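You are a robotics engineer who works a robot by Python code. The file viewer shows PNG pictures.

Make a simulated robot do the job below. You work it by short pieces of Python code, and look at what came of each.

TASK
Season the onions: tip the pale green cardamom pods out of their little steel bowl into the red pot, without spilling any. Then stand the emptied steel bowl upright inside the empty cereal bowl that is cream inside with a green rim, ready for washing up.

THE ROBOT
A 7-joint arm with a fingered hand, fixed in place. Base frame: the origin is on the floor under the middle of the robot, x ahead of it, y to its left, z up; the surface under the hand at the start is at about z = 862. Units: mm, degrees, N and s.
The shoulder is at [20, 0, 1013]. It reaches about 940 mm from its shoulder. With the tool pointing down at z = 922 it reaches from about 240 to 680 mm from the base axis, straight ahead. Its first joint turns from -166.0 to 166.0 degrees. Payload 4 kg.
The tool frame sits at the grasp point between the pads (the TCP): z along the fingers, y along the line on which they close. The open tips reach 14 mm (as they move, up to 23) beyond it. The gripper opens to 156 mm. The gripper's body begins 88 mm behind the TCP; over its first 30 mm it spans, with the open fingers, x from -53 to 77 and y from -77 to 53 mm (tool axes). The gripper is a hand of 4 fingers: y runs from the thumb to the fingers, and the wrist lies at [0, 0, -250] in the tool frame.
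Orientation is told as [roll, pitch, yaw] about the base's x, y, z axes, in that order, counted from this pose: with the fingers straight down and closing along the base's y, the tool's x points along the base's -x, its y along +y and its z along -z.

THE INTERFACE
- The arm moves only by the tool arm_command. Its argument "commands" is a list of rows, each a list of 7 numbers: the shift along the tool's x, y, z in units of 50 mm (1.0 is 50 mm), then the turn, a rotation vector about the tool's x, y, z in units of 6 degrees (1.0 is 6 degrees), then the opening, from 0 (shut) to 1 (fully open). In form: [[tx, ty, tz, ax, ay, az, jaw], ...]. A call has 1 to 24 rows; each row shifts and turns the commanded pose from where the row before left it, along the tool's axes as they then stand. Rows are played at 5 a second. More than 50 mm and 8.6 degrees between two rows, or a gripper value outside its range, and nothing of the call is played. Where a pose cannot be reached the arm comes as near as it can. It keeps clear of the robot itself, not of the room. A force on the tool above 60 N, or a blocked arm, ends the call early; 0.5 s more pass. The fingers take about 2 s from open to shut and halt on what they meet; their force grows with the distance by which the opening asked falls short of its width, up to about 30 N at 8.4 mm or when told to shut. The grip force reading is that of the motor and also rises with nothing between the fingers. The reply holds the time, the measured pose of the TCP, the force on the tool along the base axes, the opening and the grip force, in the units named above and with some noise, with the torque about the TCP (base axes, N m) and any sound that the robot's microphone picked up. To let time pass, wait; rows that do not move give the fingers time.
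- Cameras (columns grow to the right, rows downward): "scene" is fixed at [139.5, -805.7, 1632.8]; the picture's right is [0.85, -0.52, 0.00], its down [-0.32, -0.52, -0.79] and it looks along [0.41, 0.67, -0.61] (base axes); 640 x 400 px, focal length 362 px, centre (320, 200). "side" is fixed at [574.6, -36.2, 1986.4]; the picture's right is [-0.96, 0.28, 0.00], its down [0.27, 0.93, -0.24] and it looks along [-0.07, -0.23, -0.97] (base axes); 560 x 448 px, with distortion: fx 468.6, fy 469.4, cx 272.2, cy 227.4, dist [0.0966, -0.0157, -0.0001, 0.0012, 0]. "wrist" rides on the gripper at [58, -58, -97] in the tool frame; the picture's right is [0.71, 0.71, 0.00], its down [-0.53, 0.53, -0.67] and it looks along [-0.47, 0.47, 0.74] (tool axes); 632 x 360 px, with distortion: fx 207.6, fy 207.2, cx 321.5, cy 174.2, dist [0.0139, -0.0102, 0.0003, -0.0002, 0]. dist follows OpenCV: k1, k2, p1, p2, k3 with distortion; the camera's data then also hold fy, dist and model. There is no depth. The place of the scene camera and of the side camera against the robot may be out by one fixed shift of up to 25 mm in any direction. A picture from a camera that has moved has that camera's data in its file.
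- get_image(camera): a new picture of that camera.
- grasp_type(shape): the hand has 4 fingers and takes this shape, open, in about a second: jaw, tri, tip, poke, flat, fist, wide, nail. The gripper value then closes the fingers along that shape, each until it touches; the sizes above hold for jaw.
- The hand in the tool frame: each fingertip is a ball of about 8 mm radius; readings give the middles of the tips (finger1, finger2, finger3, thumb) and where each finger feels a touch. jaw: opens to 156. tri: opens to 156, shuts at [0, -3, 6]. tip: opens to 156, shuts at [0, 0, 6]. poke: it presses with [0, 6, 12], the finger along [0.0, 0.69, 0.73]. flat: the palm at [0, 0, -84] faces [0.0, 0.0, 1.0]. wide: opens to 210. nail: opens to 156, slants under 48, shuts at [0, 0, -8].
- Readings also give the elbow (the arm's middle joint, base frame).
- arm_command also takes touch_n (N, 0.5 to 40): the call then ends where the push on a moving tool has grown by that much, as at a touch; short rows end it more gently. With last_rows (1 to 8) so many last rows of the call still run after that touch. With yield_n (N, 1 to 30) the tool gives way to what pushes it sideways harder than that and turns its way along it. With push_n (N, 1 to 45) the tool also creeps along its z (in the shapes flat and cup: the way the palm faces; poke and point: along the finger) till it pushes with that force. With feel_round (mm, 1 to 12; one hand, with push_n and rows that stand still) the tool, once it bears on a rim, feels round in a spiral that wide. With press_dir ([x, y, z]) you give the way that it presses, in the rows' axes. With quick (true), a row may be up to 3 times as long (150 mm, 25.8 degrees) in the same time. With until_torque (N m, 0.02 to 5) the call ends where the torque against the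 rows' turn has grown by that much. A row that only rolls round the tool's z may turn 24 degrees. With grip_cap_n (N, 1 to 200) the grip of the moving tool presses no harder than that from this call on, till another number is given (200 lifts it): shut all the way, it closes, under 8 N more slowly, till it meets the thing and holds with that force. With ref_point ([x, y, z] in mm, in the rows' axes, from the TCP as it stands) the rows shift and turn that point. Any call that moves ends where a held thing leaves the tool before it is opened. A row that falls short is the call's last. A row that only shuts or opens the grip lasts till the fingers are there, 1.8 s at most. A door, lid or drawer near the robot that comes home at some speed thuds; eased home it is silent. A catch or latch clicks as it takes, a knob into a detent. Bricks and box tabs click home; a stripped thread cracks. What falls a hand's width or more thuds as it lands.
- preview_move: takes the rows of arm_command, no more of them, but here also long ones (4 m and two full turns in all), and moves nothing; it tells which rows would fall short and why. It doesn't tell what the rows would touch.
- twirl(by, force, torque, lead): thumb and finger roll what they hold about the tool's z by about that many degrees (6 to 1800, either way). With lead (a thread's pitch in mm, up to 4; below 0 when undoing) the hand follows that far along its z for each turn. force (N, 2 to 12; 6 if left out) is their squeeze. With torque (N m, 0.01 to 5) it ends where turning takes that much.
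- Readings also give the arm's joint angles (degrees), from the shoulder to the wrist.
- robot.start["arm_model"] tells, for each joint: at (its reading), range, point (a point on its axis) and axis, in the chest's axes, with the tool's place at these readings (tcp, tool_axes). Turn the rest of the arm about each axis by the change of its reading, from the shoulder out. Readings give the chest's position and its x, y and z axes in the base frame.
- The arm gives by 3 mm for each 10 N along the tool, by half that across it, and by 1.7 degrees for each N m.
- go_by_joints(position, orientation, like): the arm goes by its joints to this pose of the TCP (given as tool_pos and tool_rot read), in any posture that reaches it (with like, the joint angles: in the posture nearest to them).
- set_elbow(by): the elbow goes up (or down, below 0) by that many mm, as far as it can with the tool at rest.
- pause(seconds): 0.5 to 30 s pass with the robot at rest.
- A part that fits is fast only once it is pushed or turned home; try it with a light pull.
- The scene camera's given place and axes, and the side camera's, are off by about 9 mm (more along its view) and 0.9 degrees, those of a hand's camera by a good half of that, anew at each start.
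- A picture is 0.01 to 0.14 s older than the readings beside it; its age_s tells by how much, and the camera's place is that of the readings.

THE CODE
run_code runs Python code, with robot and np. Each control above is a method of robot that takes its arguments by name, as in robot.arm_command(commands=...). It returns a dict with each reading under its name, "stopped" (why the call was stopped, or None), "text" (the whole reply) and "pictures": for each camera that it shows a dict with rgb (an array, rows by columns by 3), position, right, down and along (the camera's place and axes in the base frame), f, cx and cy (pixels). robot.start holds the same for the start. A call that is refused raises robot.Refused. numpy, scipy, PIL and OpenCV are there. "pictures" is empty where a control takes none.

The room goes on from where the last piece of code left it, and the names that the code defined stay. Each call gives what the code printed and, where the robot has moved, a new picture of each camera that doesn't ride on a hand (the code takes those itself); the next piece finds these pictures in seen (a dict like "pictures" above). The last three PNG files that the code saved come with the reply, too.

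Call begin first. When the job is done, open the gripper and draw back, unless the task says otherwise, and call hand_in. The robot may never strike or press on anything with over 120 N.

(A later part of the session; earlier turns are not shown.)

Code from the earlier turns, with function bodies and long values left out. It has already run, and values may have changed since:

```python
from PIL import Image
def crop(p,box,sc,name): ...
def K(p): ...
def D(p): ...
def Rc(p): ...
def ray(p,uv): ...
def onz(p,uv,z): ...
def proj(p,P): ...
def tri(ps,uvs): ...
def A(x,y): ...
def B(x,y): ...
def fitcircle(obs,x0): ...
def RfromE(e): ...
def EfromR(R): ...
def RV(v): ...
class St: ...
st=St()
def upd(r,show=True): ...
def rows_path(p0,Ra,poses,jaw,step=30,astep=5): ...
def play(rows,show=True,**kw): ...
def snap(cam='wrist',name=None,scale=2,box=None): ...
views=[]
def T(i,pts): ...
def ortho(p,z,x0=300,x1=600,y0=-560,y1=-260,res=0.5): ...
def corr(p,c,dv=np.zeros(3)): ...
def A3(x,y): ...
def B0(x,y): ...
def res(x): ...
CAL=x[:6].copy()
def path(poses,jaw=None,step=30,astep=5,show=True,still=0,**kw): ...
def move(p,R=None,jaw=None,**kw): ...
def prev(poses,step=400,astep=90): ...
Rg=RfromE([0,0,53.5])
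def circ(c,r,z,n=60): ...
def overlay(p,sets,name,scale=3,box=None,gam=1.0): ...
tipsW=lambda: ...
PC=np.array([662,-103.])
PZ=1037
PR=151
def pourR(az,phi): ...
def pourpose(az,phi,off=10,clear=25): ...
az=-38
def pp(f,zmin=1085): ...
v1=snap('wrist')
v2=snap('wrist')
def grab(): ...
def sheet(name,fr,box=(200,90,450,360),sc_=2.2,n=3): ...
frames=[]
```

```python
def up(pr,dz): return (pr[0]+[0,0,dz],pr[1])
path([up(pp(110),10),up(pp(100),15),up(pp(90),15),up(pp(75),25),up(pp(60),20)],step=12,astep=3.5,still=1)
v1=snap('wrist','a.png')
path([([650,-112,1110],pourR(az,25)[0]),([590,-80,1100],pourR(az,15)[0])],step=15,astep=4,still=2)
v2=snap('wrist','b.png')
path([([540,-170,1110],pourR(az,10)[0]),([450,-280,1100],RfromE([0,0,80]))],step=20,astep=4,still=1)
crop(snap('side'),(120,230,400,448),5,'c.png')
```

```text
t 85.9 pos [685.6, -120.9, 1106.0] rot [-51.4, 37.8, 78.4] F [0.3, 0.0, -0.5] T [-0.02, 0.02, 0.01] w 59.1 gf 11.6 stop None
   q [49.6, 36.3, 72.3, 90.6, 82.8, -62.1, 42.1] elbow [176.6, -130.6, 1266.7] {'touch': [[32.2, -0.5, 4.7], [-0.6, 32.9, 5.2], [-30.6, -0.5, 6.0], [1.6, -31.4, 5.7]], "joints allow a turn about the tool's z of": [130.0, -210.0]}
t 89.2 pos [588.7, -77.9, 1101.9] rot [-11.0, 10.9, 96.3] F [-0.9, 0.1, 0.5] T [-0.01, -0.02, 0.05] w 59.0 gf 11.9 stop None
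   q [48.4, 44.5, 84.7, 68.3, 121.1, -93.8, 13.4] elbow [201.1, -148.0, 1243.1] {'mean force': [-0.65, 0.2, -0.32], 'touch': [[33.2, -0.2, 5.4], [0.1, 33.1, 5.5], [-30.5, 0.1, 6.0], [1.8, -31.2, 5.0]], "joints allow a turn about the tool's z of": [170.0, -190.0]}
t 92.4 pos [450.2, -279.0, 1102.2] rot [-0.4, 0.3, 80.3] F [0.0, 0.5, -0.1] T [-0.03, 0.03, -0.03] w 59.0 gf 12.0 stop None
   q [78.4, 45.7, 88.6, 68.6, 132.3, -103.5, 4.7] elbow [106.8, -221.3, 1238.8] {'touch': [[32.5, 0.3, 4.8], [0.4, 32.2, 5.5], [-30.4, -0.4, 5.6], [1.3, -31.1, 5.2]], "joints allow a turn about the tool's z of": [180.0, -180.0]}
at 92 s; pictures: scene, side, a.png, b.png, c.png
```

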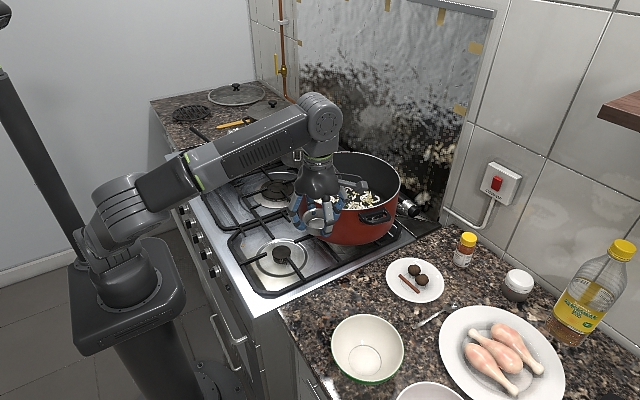

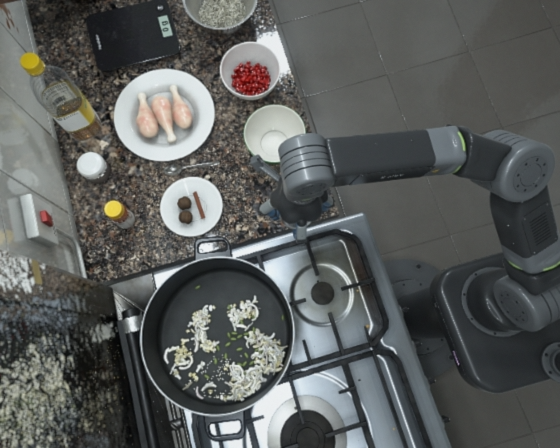

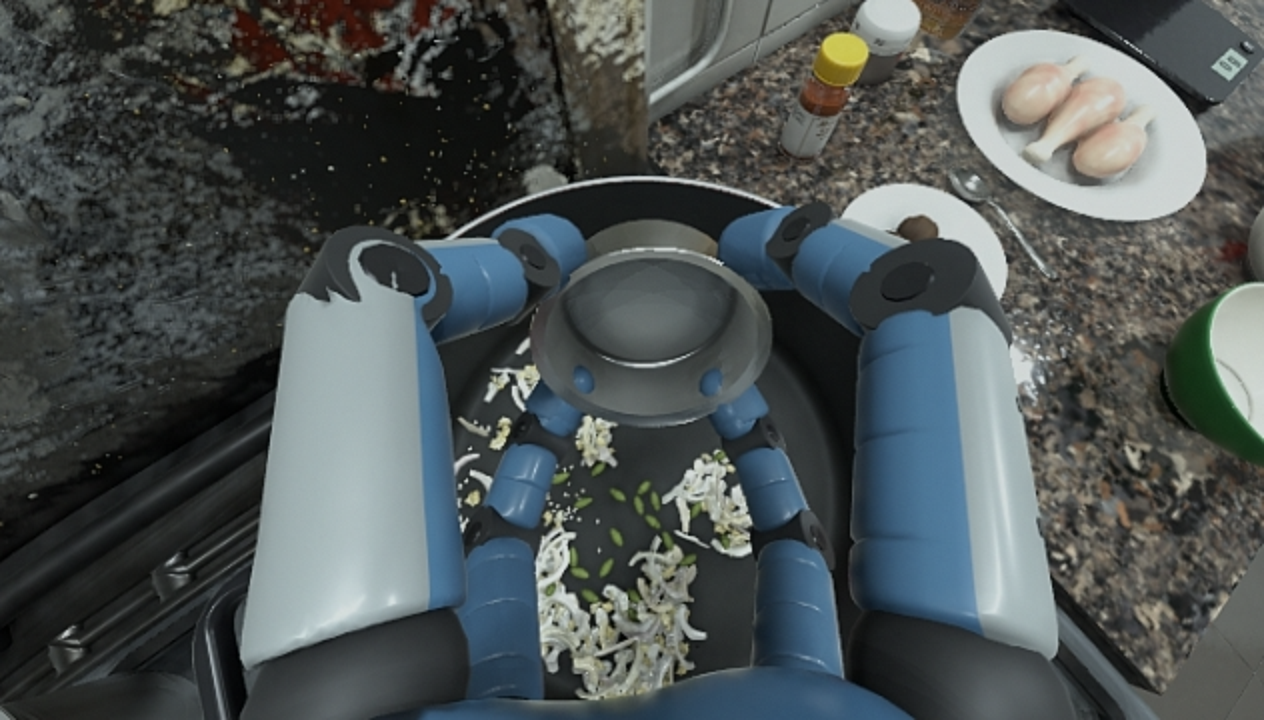

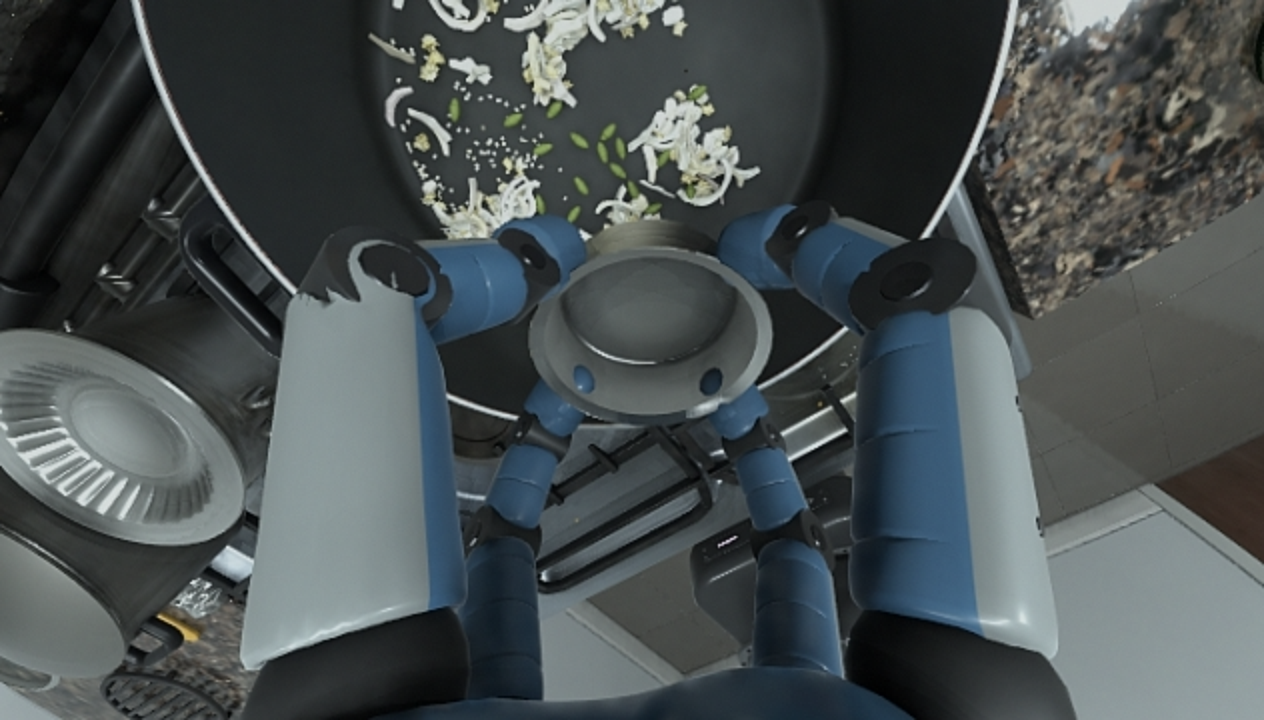

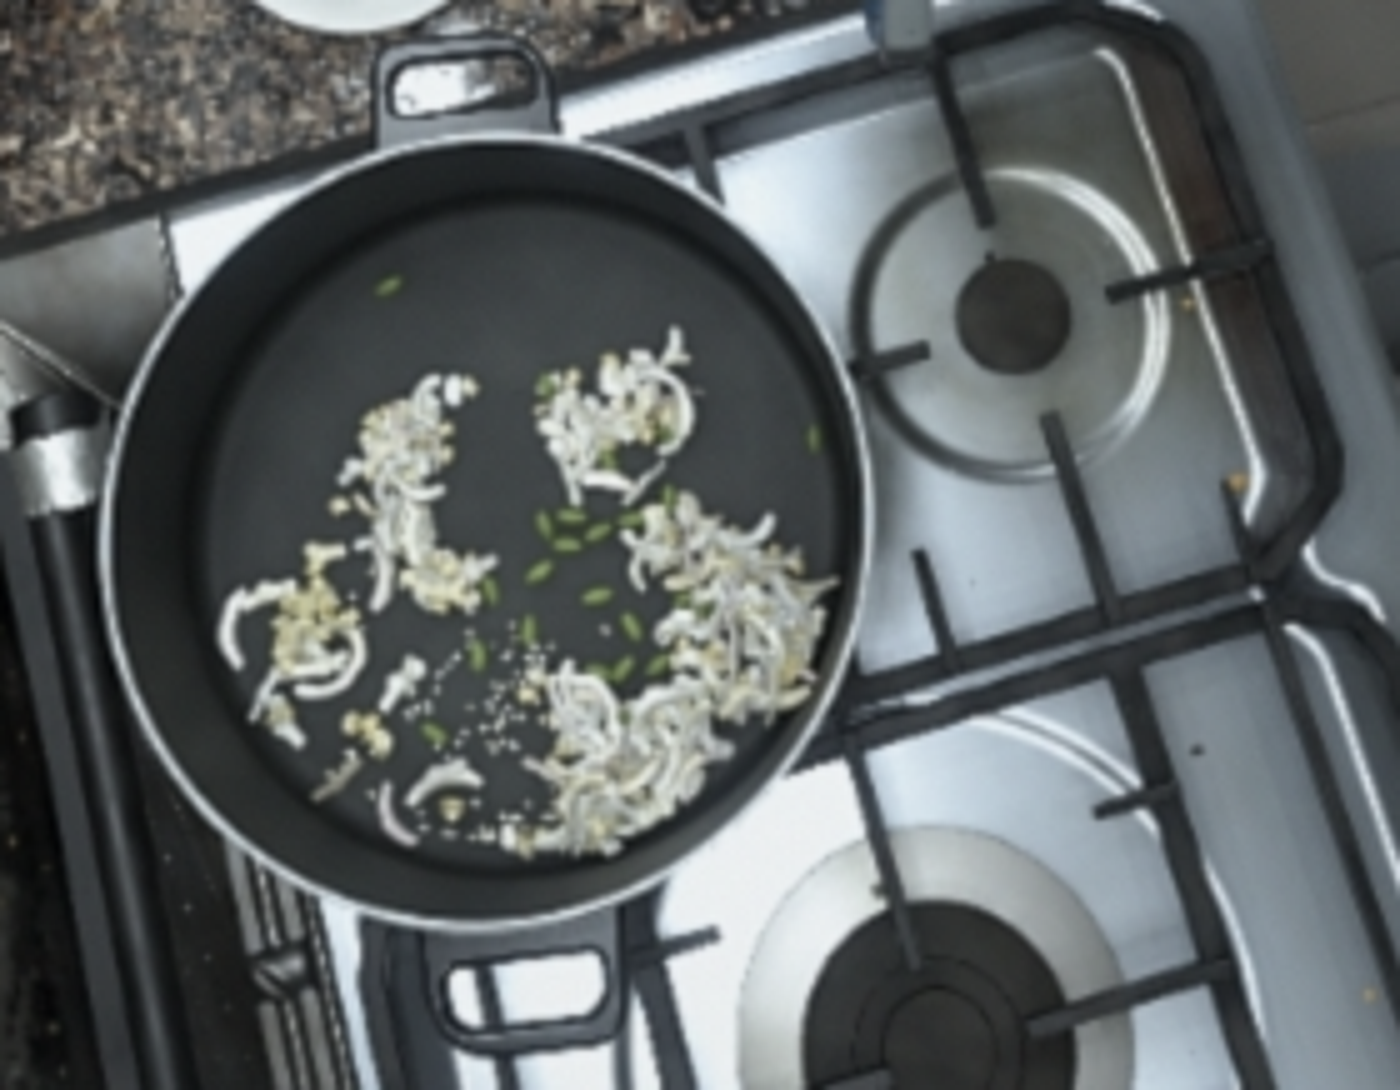

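```python
path([([405,-440,1040],Rg)],step=20,astep=4,still=2)
v1=snap('wrist')
CB=np.array([418,-518.])
overlay(corr(v1,CAL),[circ(CB,73.6,953.5),circ(CB,34.1,894.3)],'a.png',2.5)
path([([418,-518,1010],Rg)],step=15,astep=4,still=3)
v2=snap('wrist')
overlay(corr(v2,CAL),[circ(CB,73.6,953.5),circ(CB,34.1,894.3)],'b.png',2.5)
prof=[(34,0),(44,6),(51,13),(57,21),(63,31),(69,45),(73.6,59)]
overlay(corr(views[4][0],CAL),[circ(CB,r_,894.3+h_,90) for r_,h_ in prof],'c.png',8,(205,195,345,305),0.7)
```

```text
t 94.9 pos [403.2, -440.9, 1041.3] rot [-0.4, 0.2, 53.7] F [-1.0, 0.1, -0.6] T [-0.03, -0.01, 0.01] w 59.0 gf 11.6 stop None
   q [81.1, 53.8, 77.9, 55.7, 126.2, -100.7, 10.6] elbow [94.3, -259.4, 1198.5] {'mean force': [0.03, -0.4, -0.2], 'touch': [[31.4, 0.3, 4.9], [0.0, 33.3, 4.4], [-31.3, 0.8, 6.1], [1.2, -31.0, 5.5]], "joints allow a turn about the tool's z of": [170.0, -180.0]}
t 96.6 pos [418.4, -513.1, 1011.1] rot [-0.4, -0.2, 53.7] F [0.3, -1.0, -0.4] T [-0.01, 0.02, 0.0] w 59.0 gf 12.3 stop None
   q [57.0, 67.1, 67.3, 9.0, 116.0, -108.8, -11.9] elbow [213.9, -237.8, 1125.8] {'touch': [[32.0, 0.0, 5.0], [-0.9, 32.8, 4.1], [-30.8, 0.4, 5.5], [1.1, -31.5, 5.4]], 'out of reach, approached as far as the arm can': 'row 6 (row 6: the arm is stretched; short by 5.0 mm and 0.0 degrees)', "joints allow a turn about the tool's z of": [180.0, -160.0]}
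at 97 s; pictures: scene, side, a.png, b.png, c.png
```

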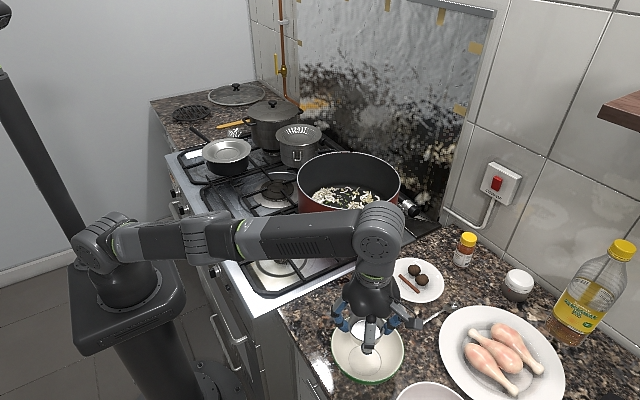

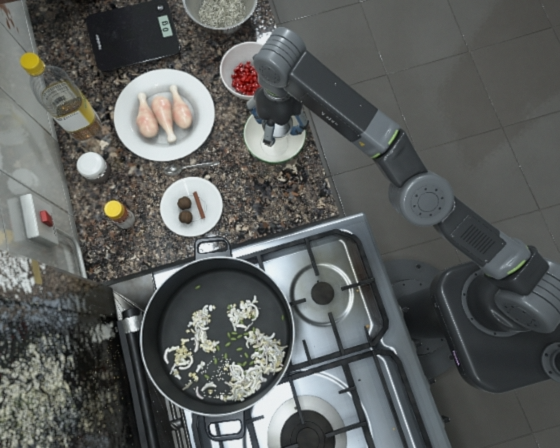

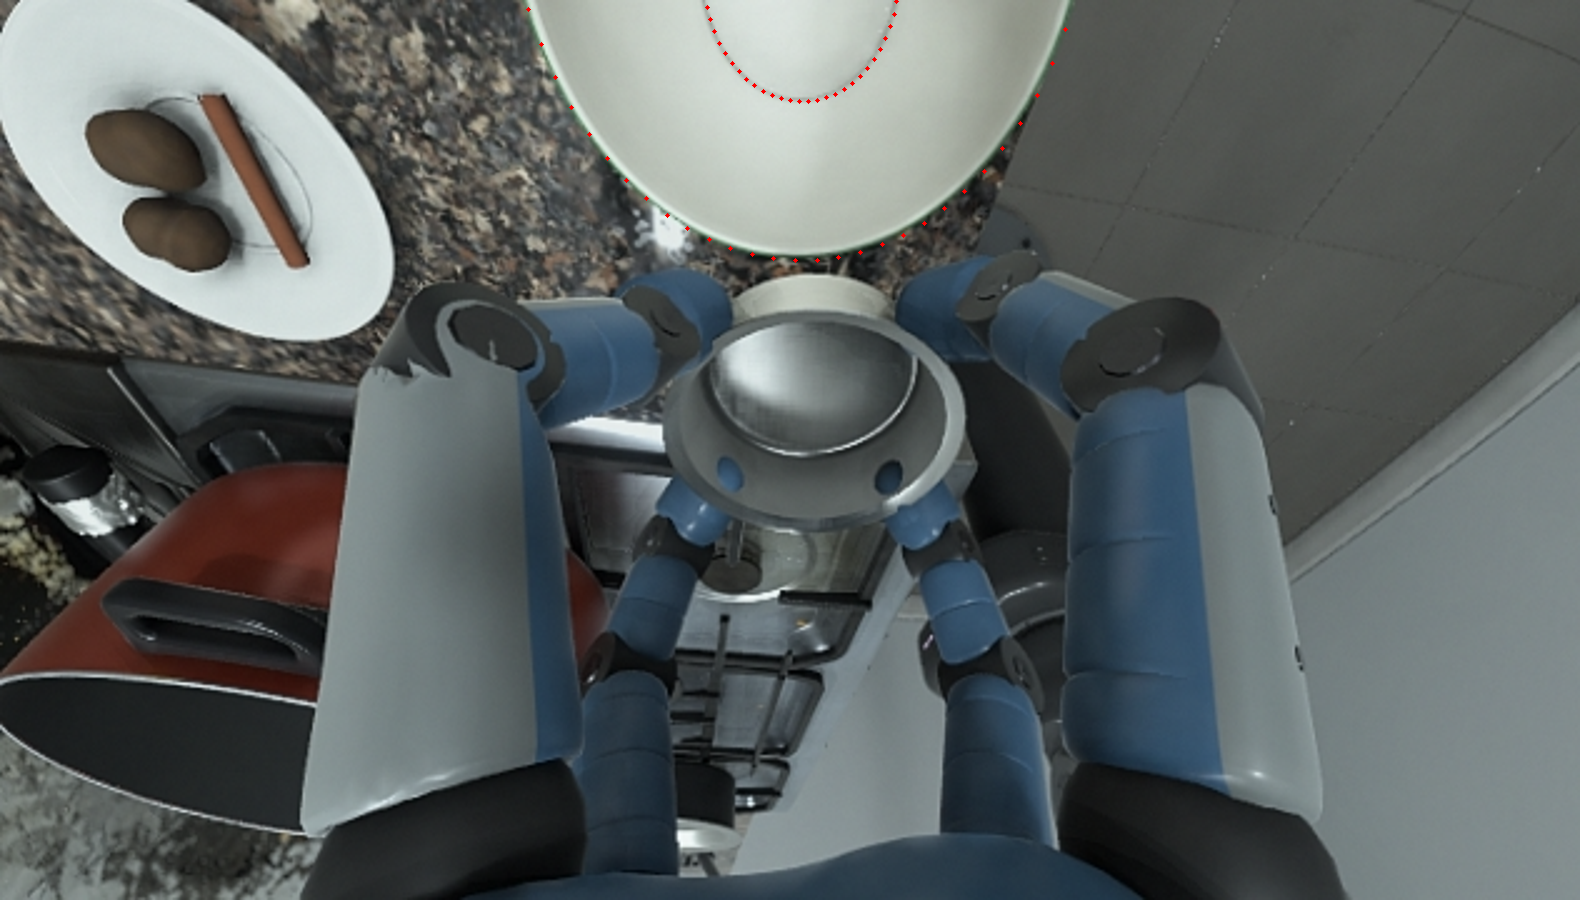

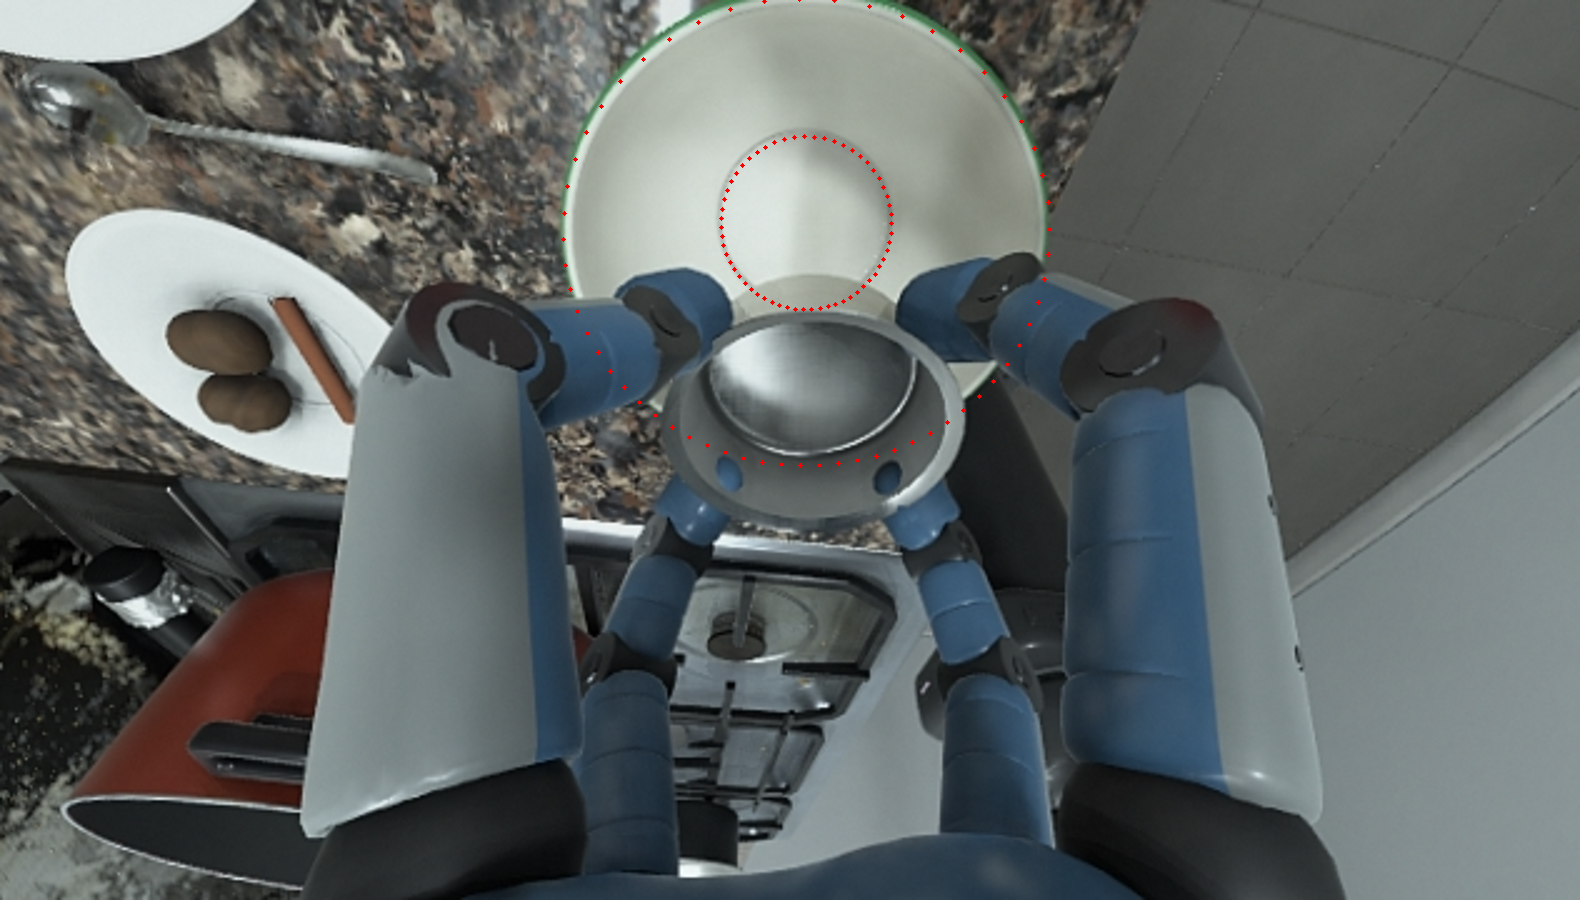

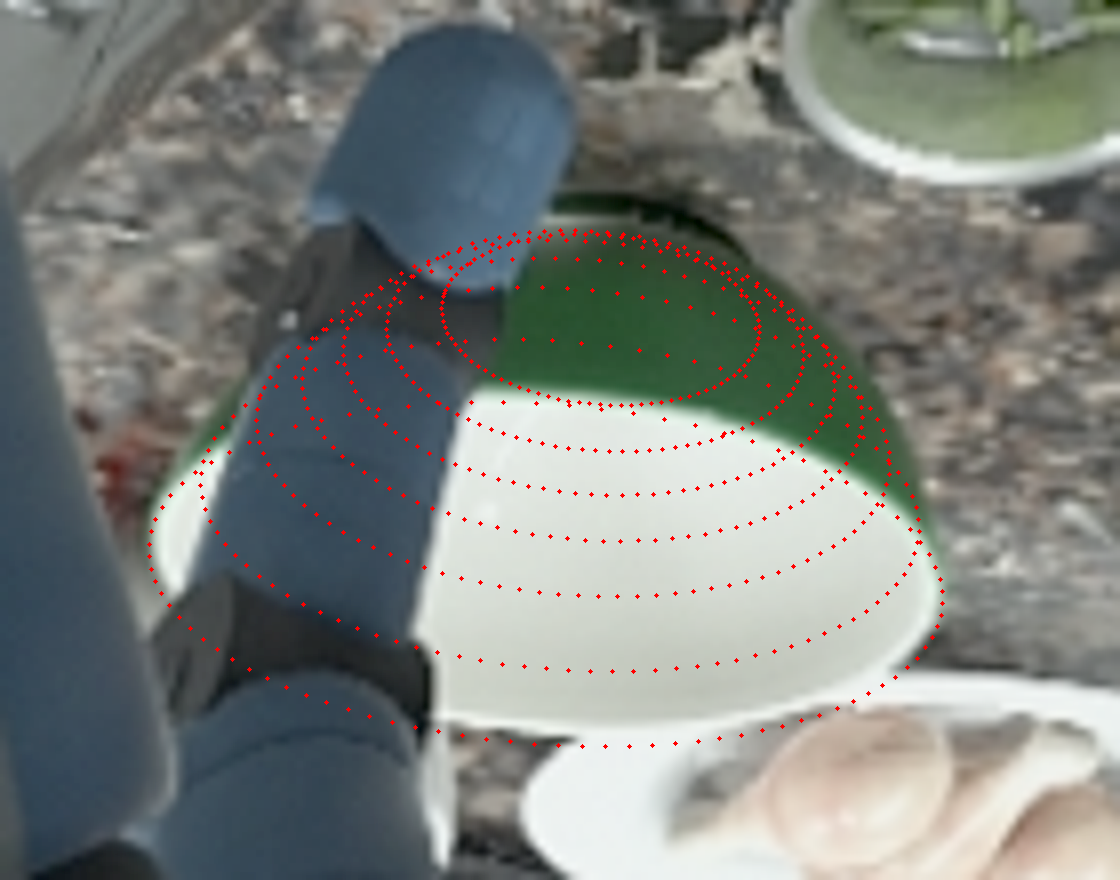

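```python
prev([([418,-518,970],Rg),([418,-519,915],Rg)],step=20)
move([418,-518,968],Rg,step=7,still=4,touch_n=4)
v2=snap('wrist')
overlay(corr(v2,CAL),[circ(CB,73.6,953.5),circ(CB,34.1,894.3)],'b.png',2.5)
```

```text
every row is in reach
fingertips at the last pose, as now bent (base frame): [[395.0, -544.0, 911.0], [387.0, -493.0, 911.0], [439.0, -486.0, 911.0], [447.0, -536.0, 911.0]]
t 99.3 pos [416.8, -513.0, 969.8] rot [-0.4, -0.1, 53.6] F [-0.6, 0.4, -0.5] T [-0.01, 0.01, 0.02] w 59.1 gf 12.8 stop None
   q [71.0, 65.1, 71.5, 35.6, 119.1, -99.6, -0.7] elbow [149.5, -273.9, 1138.0] {'mean force': [0.15, 0.06, -0.49], 'touch': [[32.1, -0.3, 4.7], [-0.3, 33.5, 5.4], [-31.2, 0.4, 5.8], [1.5, -30.7, 5.3]], "joints allow a turn about the tool's z of": [180.0, -170.0]}
at 99 s; pictures: scene, side, b.png
```

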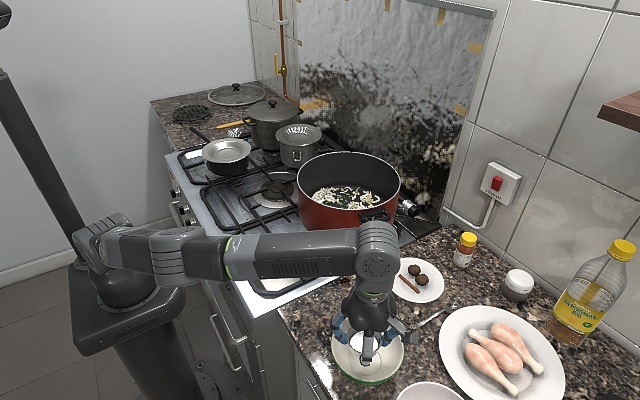

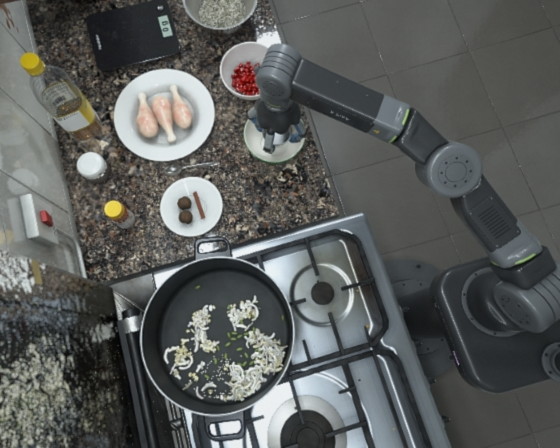

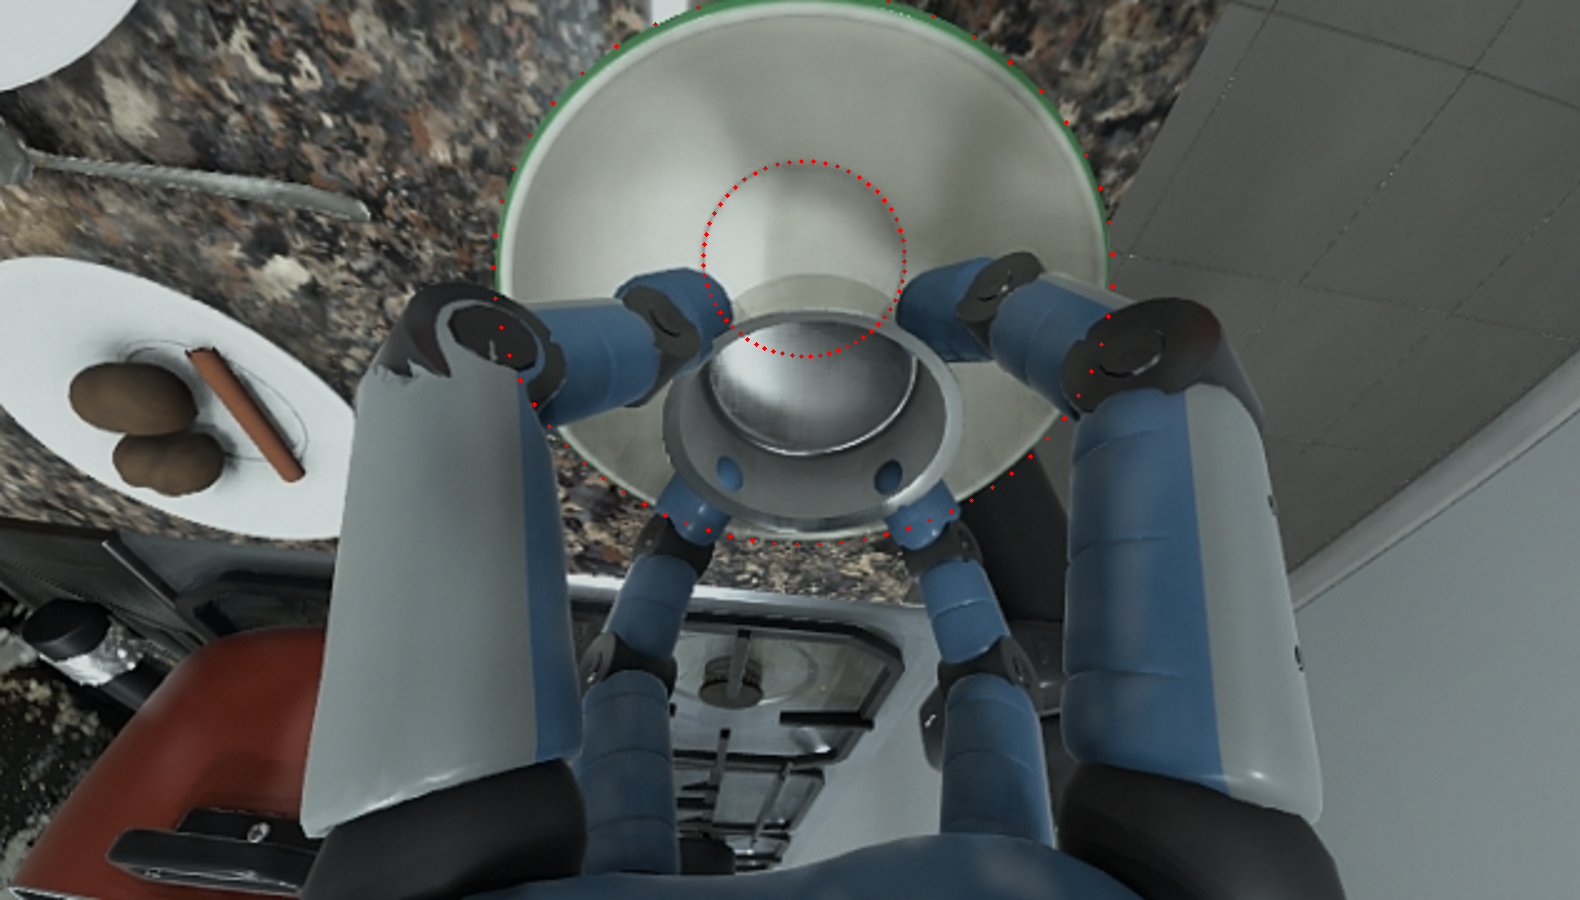

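```python
st.pc=st.p.copy(); st.Rc=st.R.copy()
move([419,-518.7,955],Rg,step=4,still=2,touch_n=3)
if not st.r['stopped']:
    move([419,-518.7,932],Rg,step=4,still=2,touch_n=3)
v1=snap('wrist')
overlay(corr(v1,CAL),[circ(CB,73.6,953.5),circ(CB,34.1,894.3)],'a.png',2.5)
if not st.r['stopped']:
    move([419,-518.7,913],Rg,step=1,touch_n=2.0)
v2=snap('wrist')
overlay(corr(v2,CAL),[circ(CB,73.6,953.5),circ(CB,34.1,894.3)],'b.png',2.5)
r=robot.pause(seconds=0.6); upd(r)
```

```text
t 100.9 pos [419.8, -520.1, 954.5] rot [0.0, 0.0, 53.7] F [0.3, -0.2, -0.2] T [0.01, -0.04, 0.01] w 59.1 gf 12.0 stop None
   q [69.6, 67.0, 70.6, 33.0, 118.4, -99.4, -2.0] elbow [161.3, -274.1, 1133.4] {'mean force': [-0.32, 0.14, -1.1], 'touch': [[31.6, -0.3, 5.3], [0.8, 33.3, 5.3], [-31.1, -0.3, 5.9], [1.1, -30.8, 5.2]], "joints allow a turn about the tool's z of": [180.0, -170.0]}
t 102.7 pos [418.5, -519.2, 932.1] rot [0.0, 0.0, 53.7] F [0.0, -0.4, -0.3] T [-0.01, -0.02, -0.01] w 59.1 gf 11.5 stop None
   q [72.0, 67.8, 70.6, 37.9, 118.5, -96.4, 0.1] elbow [147.7, -281.9, 1126.4] {'mean force': [-0.17, -0.01, -0.23], 'touch': [[31.9, -0.1, 5.4], [-0.2, 33.3, 4.8], [-31.4, -0.2, 5.8], [0.6, -31.3, 5.3]], "joints allow a turn about the tool's z of": [180.0, -170.0]}
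t 106.8 pos [418.9, -519.8, 916.7] rot [0.1, 0.0, 53.7] F [1.9, -0.6, 1.6] T [0.04, 0.06, -0.01] w 59.1 gf 11.6 stop stopped in row 18: the force on the tool changed by as much as was asked; the commanded pose now lies on the row's line, as far along as the tool got
   q [72.8, 68.5, 70.4, 40.1, 118.4, -94.7, 0.9] elbow [143.4, -286.0, 1119.7] {'touch': [[32.6, -0.4, 5.1], [0.2, 31.4, 5.0], [-31.1, -0.4, 6.3], [1.0, -31.3, 5.6]], "joints allow a turn about the tool's z of": [170.0, -170.0], 'stopped in row 18': "the force on the tool changed by as much as was asked; the commanded pose now lies on the row's line, as far along as the tool got"}
time: 106.8
tool_pos: [418.9, -519.8, 916.7]
tool_rot: [0.1, 0.0, 53.7]
wrist_force: [1.9, -0.6, 1.6]
ft_torque: [0.04, 0.06, -0.01]
grip_width: 59.1
gripper_force: 11.6
shape: jaw
fingertips: [[37.8, 0.8, 6.6], [-0.1, 37.8, 6.5], [-35.9, -1.7, 6.3], [-0.3, -35.5, 5.3]]
touch: [[32.6, -0.4, 5.1], [0.2, 31.4, 5.0], [-31.1, -0.4, 6.3], [1.0, -31.3, 5.6]]
joint angles: [72.8, 68.5, 70.4, 40.1, 118.4, -94.7, 0.9]
elbow: [143.4, -286.0, 1119.7]
joints allow a turn about the tool's z of: [170.0, -170.0]
chest position: [-0.2, -0.6, 1013.2]
chest axes: [[1.0, 0.0, 0.0], [0.0, 1.0, 0.0], [0.0, 0.0, 1.0]]
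stopped in row 18: the force on the tool changed by as much as was asked; the commanded pose now lies on the row's line, as far along as the tool got
t 107.4 pos [419.0, -519.7, 916.8] rot [0.1, 0.0, 53.7] F [0.8, 0.4, 0.4] T [0.04, 0.06, -0.03] w 59.1 gf 11.8 stop None
   q [72.9, 68.5, 70.4, 40.2, 118.4, -94.7, 1.0] elbow [143.4, -286.0, 1119.7] {'mean force': [1.03, -0.8, 0.57], 'touch': [[31.6, -0.7, 4.9], [0.0, 31.6, 5.1], [-31.7, 0.2, 5.9], [1.6, -31.8, 5.1]]}
at 107 s; pictures: scene, side, a.png, b.png
```

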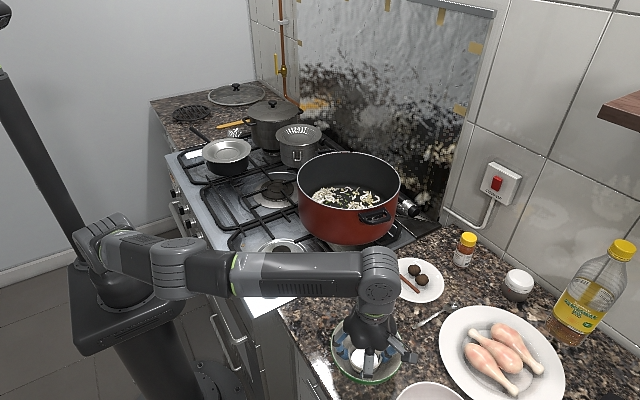

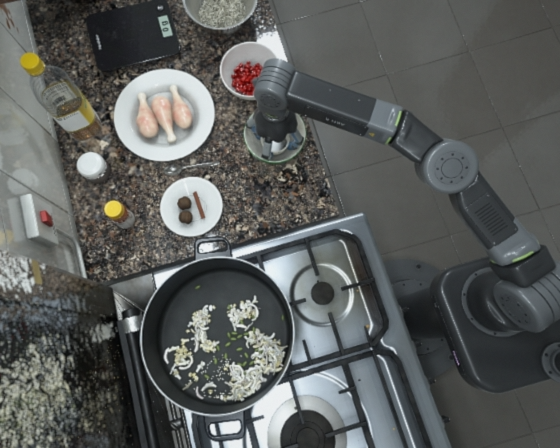

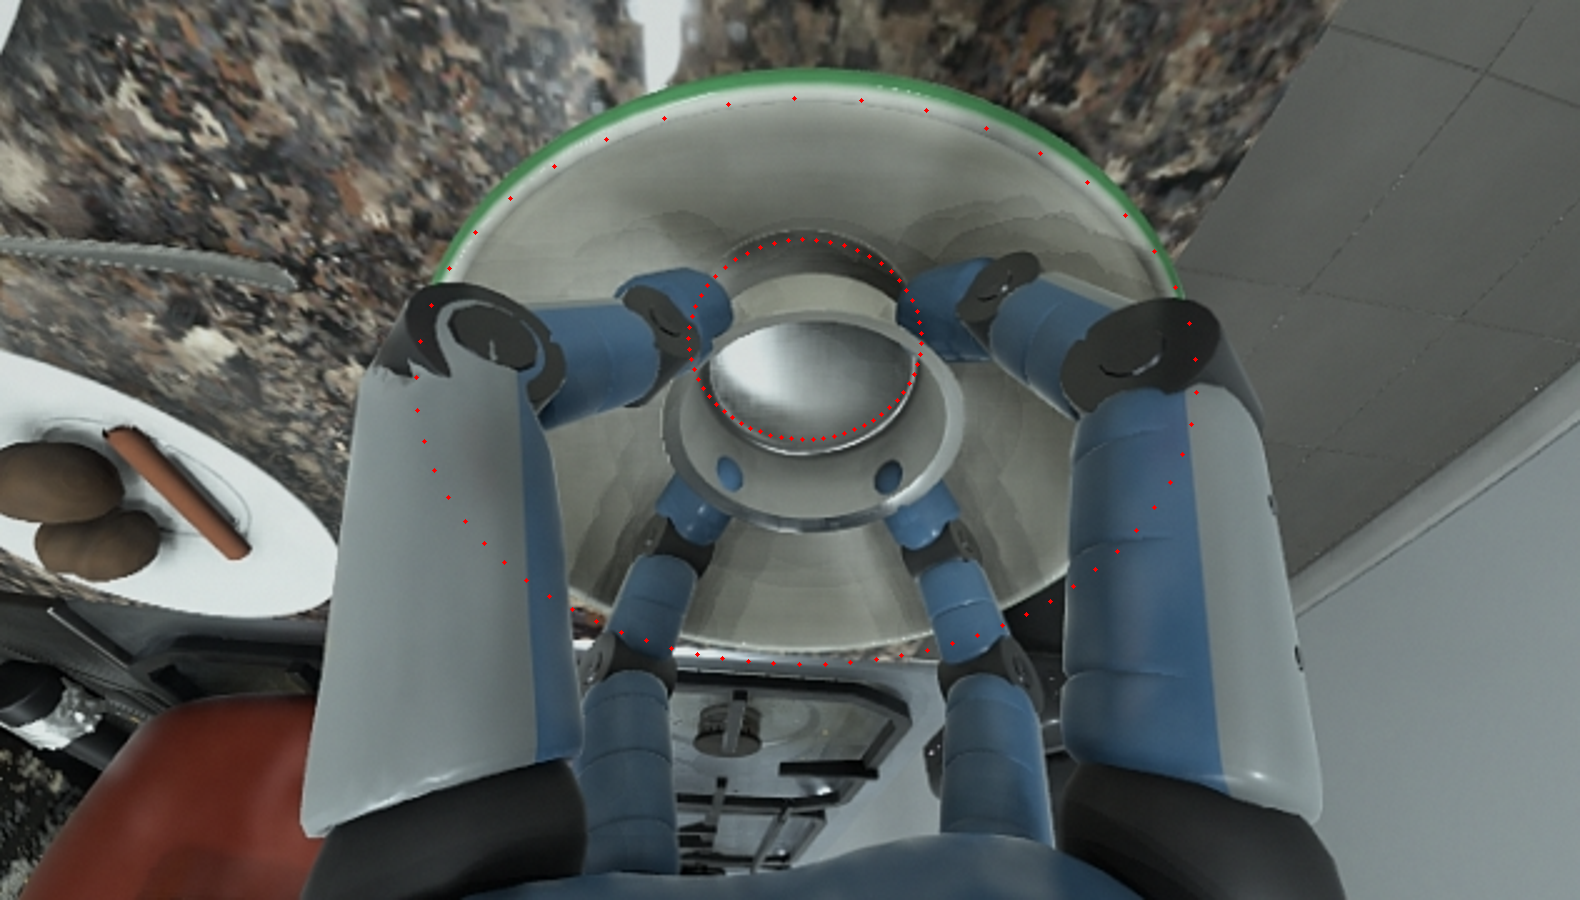

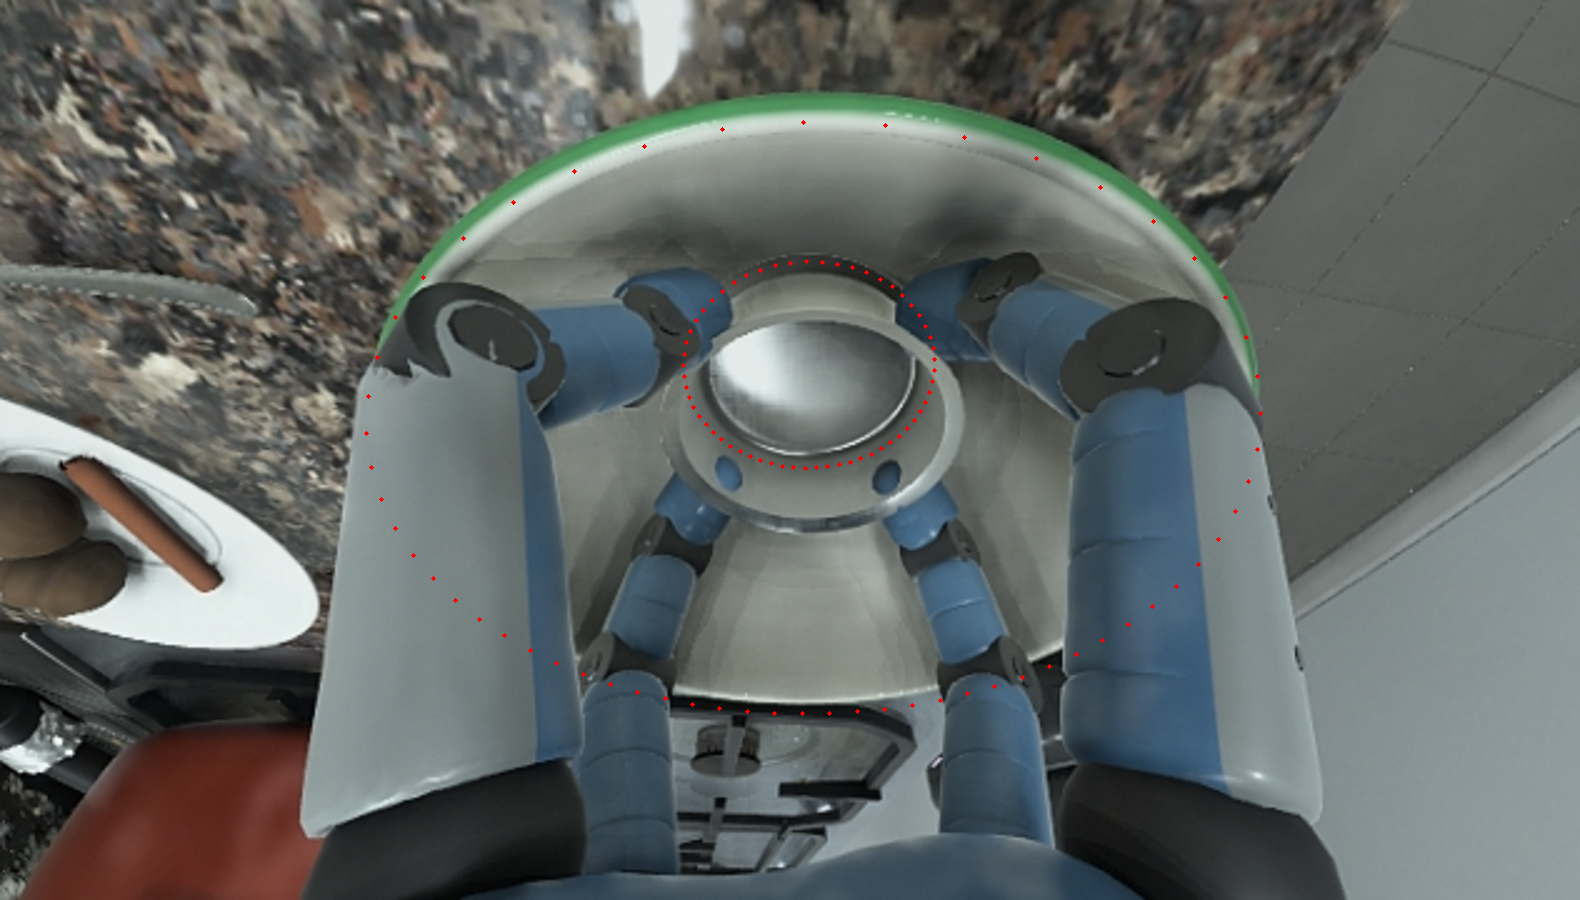

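```python
st.pc=st.p.copy(); st.Rc=st.R.copy()
r=play([[0,0,0,0,0,0,0.41]]*3); print(r['fingertips'])
r=play([[0,0,0,0,0,0,0.44]]*3); print(r['fingertips'])
r=play([[0,0,0,0,0,0,0.47]]*3); print(r['fingertips'])
st.jaw=0.47
v2=snap('wrist','b.png',2.5)
```

```text
t 108.8 pos [419.0, -519.9, 916.9] rot [0.0, 0.0, 53.7] F [1.3, -0.5, 2.0] T [-0.03, -0.03, 0.02] w 63.0 gf 0.1 stop None
   q [72.9, 68.5, 70.4, 40.2, 118.4, -94.6, 1.0] elbow [143.4, -286.0, 1119.7] {'mean force': [0.97, -0.65, 0.73], 'touch': [[62.6, -0.1, -8.2], [0.4, 61.2, -7.9], [-61.8, 0.1, -8.6], [-0.1, -69.5, -35.9]], "joints allow a turn about the tool's z of": [170.0, -170.0]}
[[38.9, 1.3, 6.1], [1.0, 38.7, 5.7], [-38.1, -0.9, 5.5], [0.5, -39.0, 6.3]]
t 110.2 pos [421.1, -519.5, 918.2] rot [-0.3, 0.1, 53.7] F [0.8, -1.1, 2.7] T [-0.12, -0.13, 0.0] w 66.6 gf 0.0 stop None
   q [73.3, 68.3, 70.5, 40.9, 118.5, -94.2, 1.2] elbow [141.7, -284.3, 1121.3] {'mean force': [0.4, -0.29, 1.49], 'touch': [[62.8, 0.0, -8.4], [-0.3, 62.9, -8.2], [-61.5, 0.8, -8.0], [-0.3, -70.1, -34.7]], "joints allow a turn about the tool's z of": [170.0, -170.0]}
[[40.0, 0.3, 5.1], [0.0, 41.0, 5.8], [-39.7, 0.3, 6.4], [-0.1, -39.3, 5.5]]
t 112.1 pos [419.8, -520.8, 922.8] rot [-0.6, 0.1, 53.5] F [1.8, -1.1, 11.7] T [-0.19, -0.18, -0.04] w 72.6 gf 0.0 stop None
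   q [73.1, 68.0, 70.6, 40.3, 118.5, -94.4, 1.1] elbow [141.6, -280.9, 1123.6] {'mean force': [1.12, -0.77, 7.34], 'touch': [[63.6, -1.0, -9.0], [-0.8, 65.2, -9.0], [-64.7, 0.6, -8.9], [0.2, -68.5, -29.4]], "joints allow a turn about the tool's z of": [170.0, -170.0]}
[[42.8, -0.6, 5.6], [0.1, 43.6, 6.4], [-43.2, 0.4, 6.5], [0.4, -44.4, 5.9]]
at 112 s; pictures: scene, side, b.png
```

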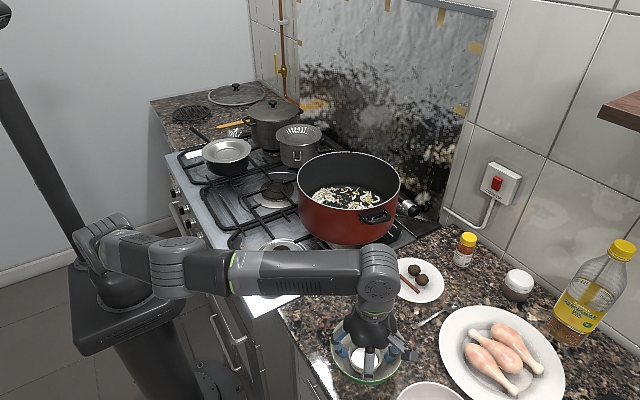

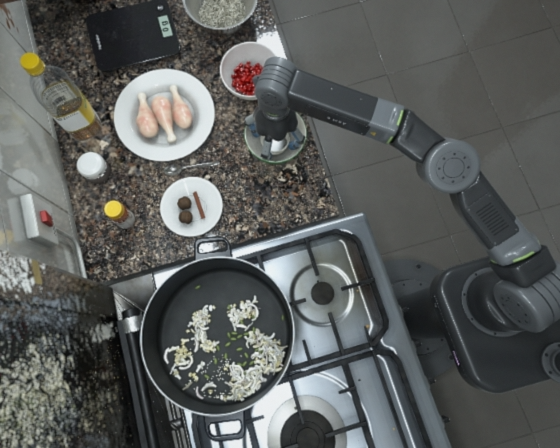

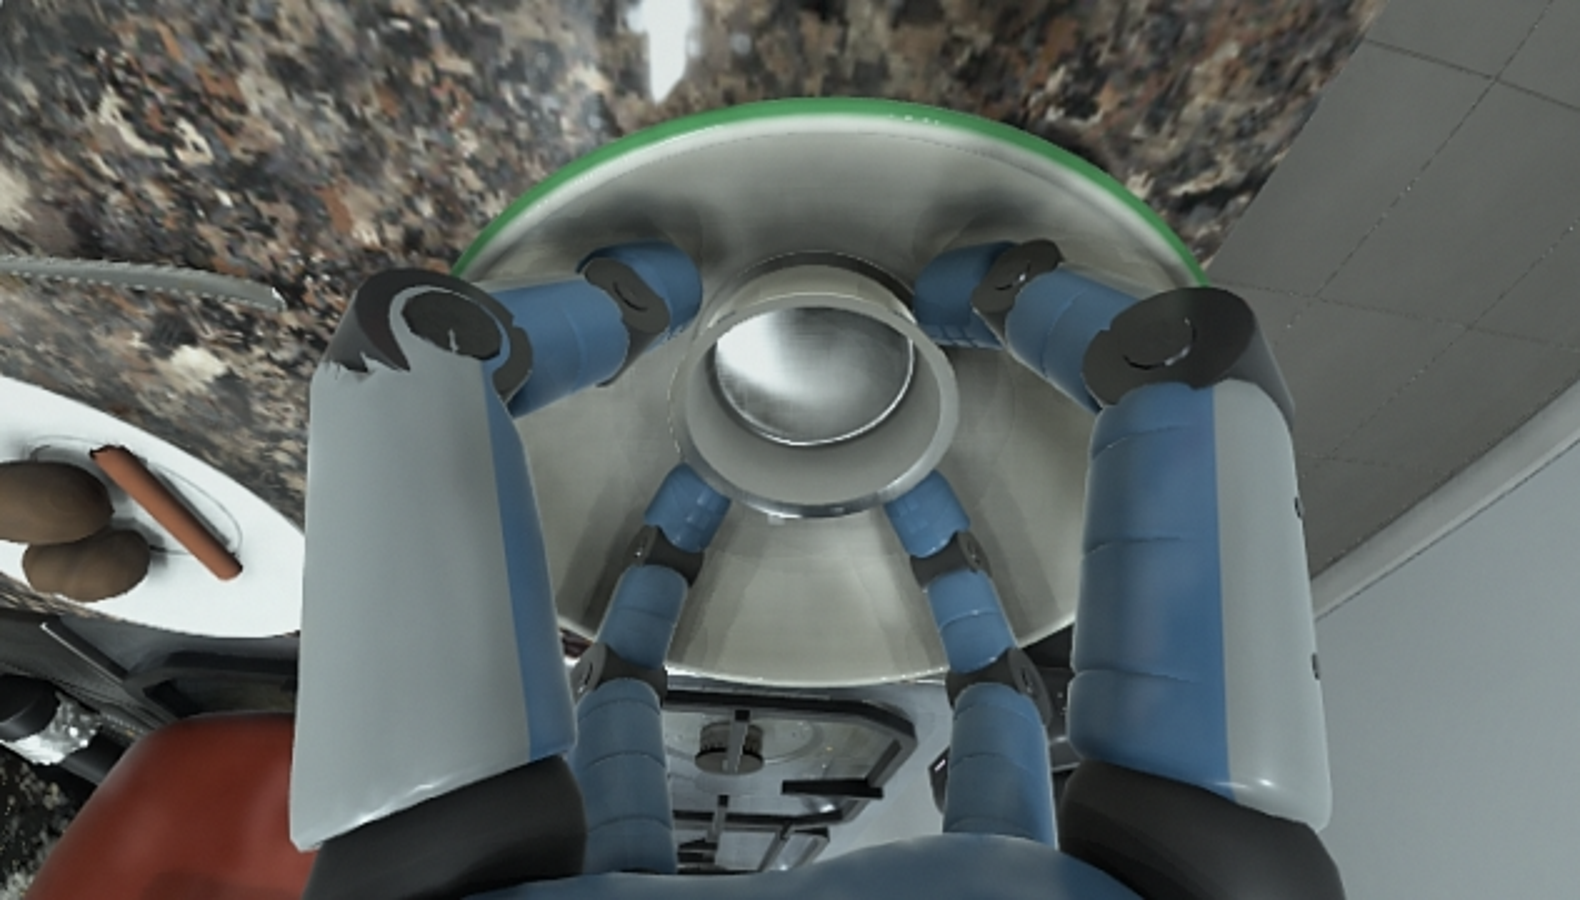

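```python
move(st.pc+[0,0,12],Rg,step=2,still=2)
print(st.r['fingertips'])
v1=snap('wrist','a.png',2)
if abs(st.r['wrist_force'][2])<2.5:
    move(st.pc+[0,0,25],Rg,step=3,still=2)
    v2=snap('wrist','b.png',2)
```

```text
t 114.3 pos [417.9, -519.4, 929.4] rot [-0.3, 0.1, 53.7] F [-0.3, 0.5, 1.8] T [-0.02, 0.03, 0.01] w 73.4 gf 0.0 stop None
   q [72.8, 67.6, 70.6, 39.6, 118.6, -95.4, 0.6] elbow [144.3, -285.1, 1126.3] {'mean force': [0.69, 0.06, 1.84], 'touch': [[65.6, -1.0, -8.1], None, [-65.4, -2.0, -8.2], None], "joints allow a turn about the tool's z of": [170.0, -170.0]}
[[43.8, 0.1, 6.3], [-1.0, 45.0, 5.9], [-44.0, 0.1, 6.3], [0.0, -46.0, 5.8]]
t 116.6 pos [418.5, -520.8, 954.7] rot [-0.4, 0.1, 53.7] F [0.5, -0.3, 0.0] T [0.01, 0.03, 0.01] w 73.1 gf 0.0 stop None
   q [70.1, 66.8, 70.5, 34.1, 118.6, -98.7, -1.5] elbow [158.0, -271.1, 1127.6] {'mean force': [0.06, -0.01, 0.28], "joints allow a turn about the tool's z of": [180.0, -170.0]}
at 117 s; pictures: scene, side, a.png, b.png
```

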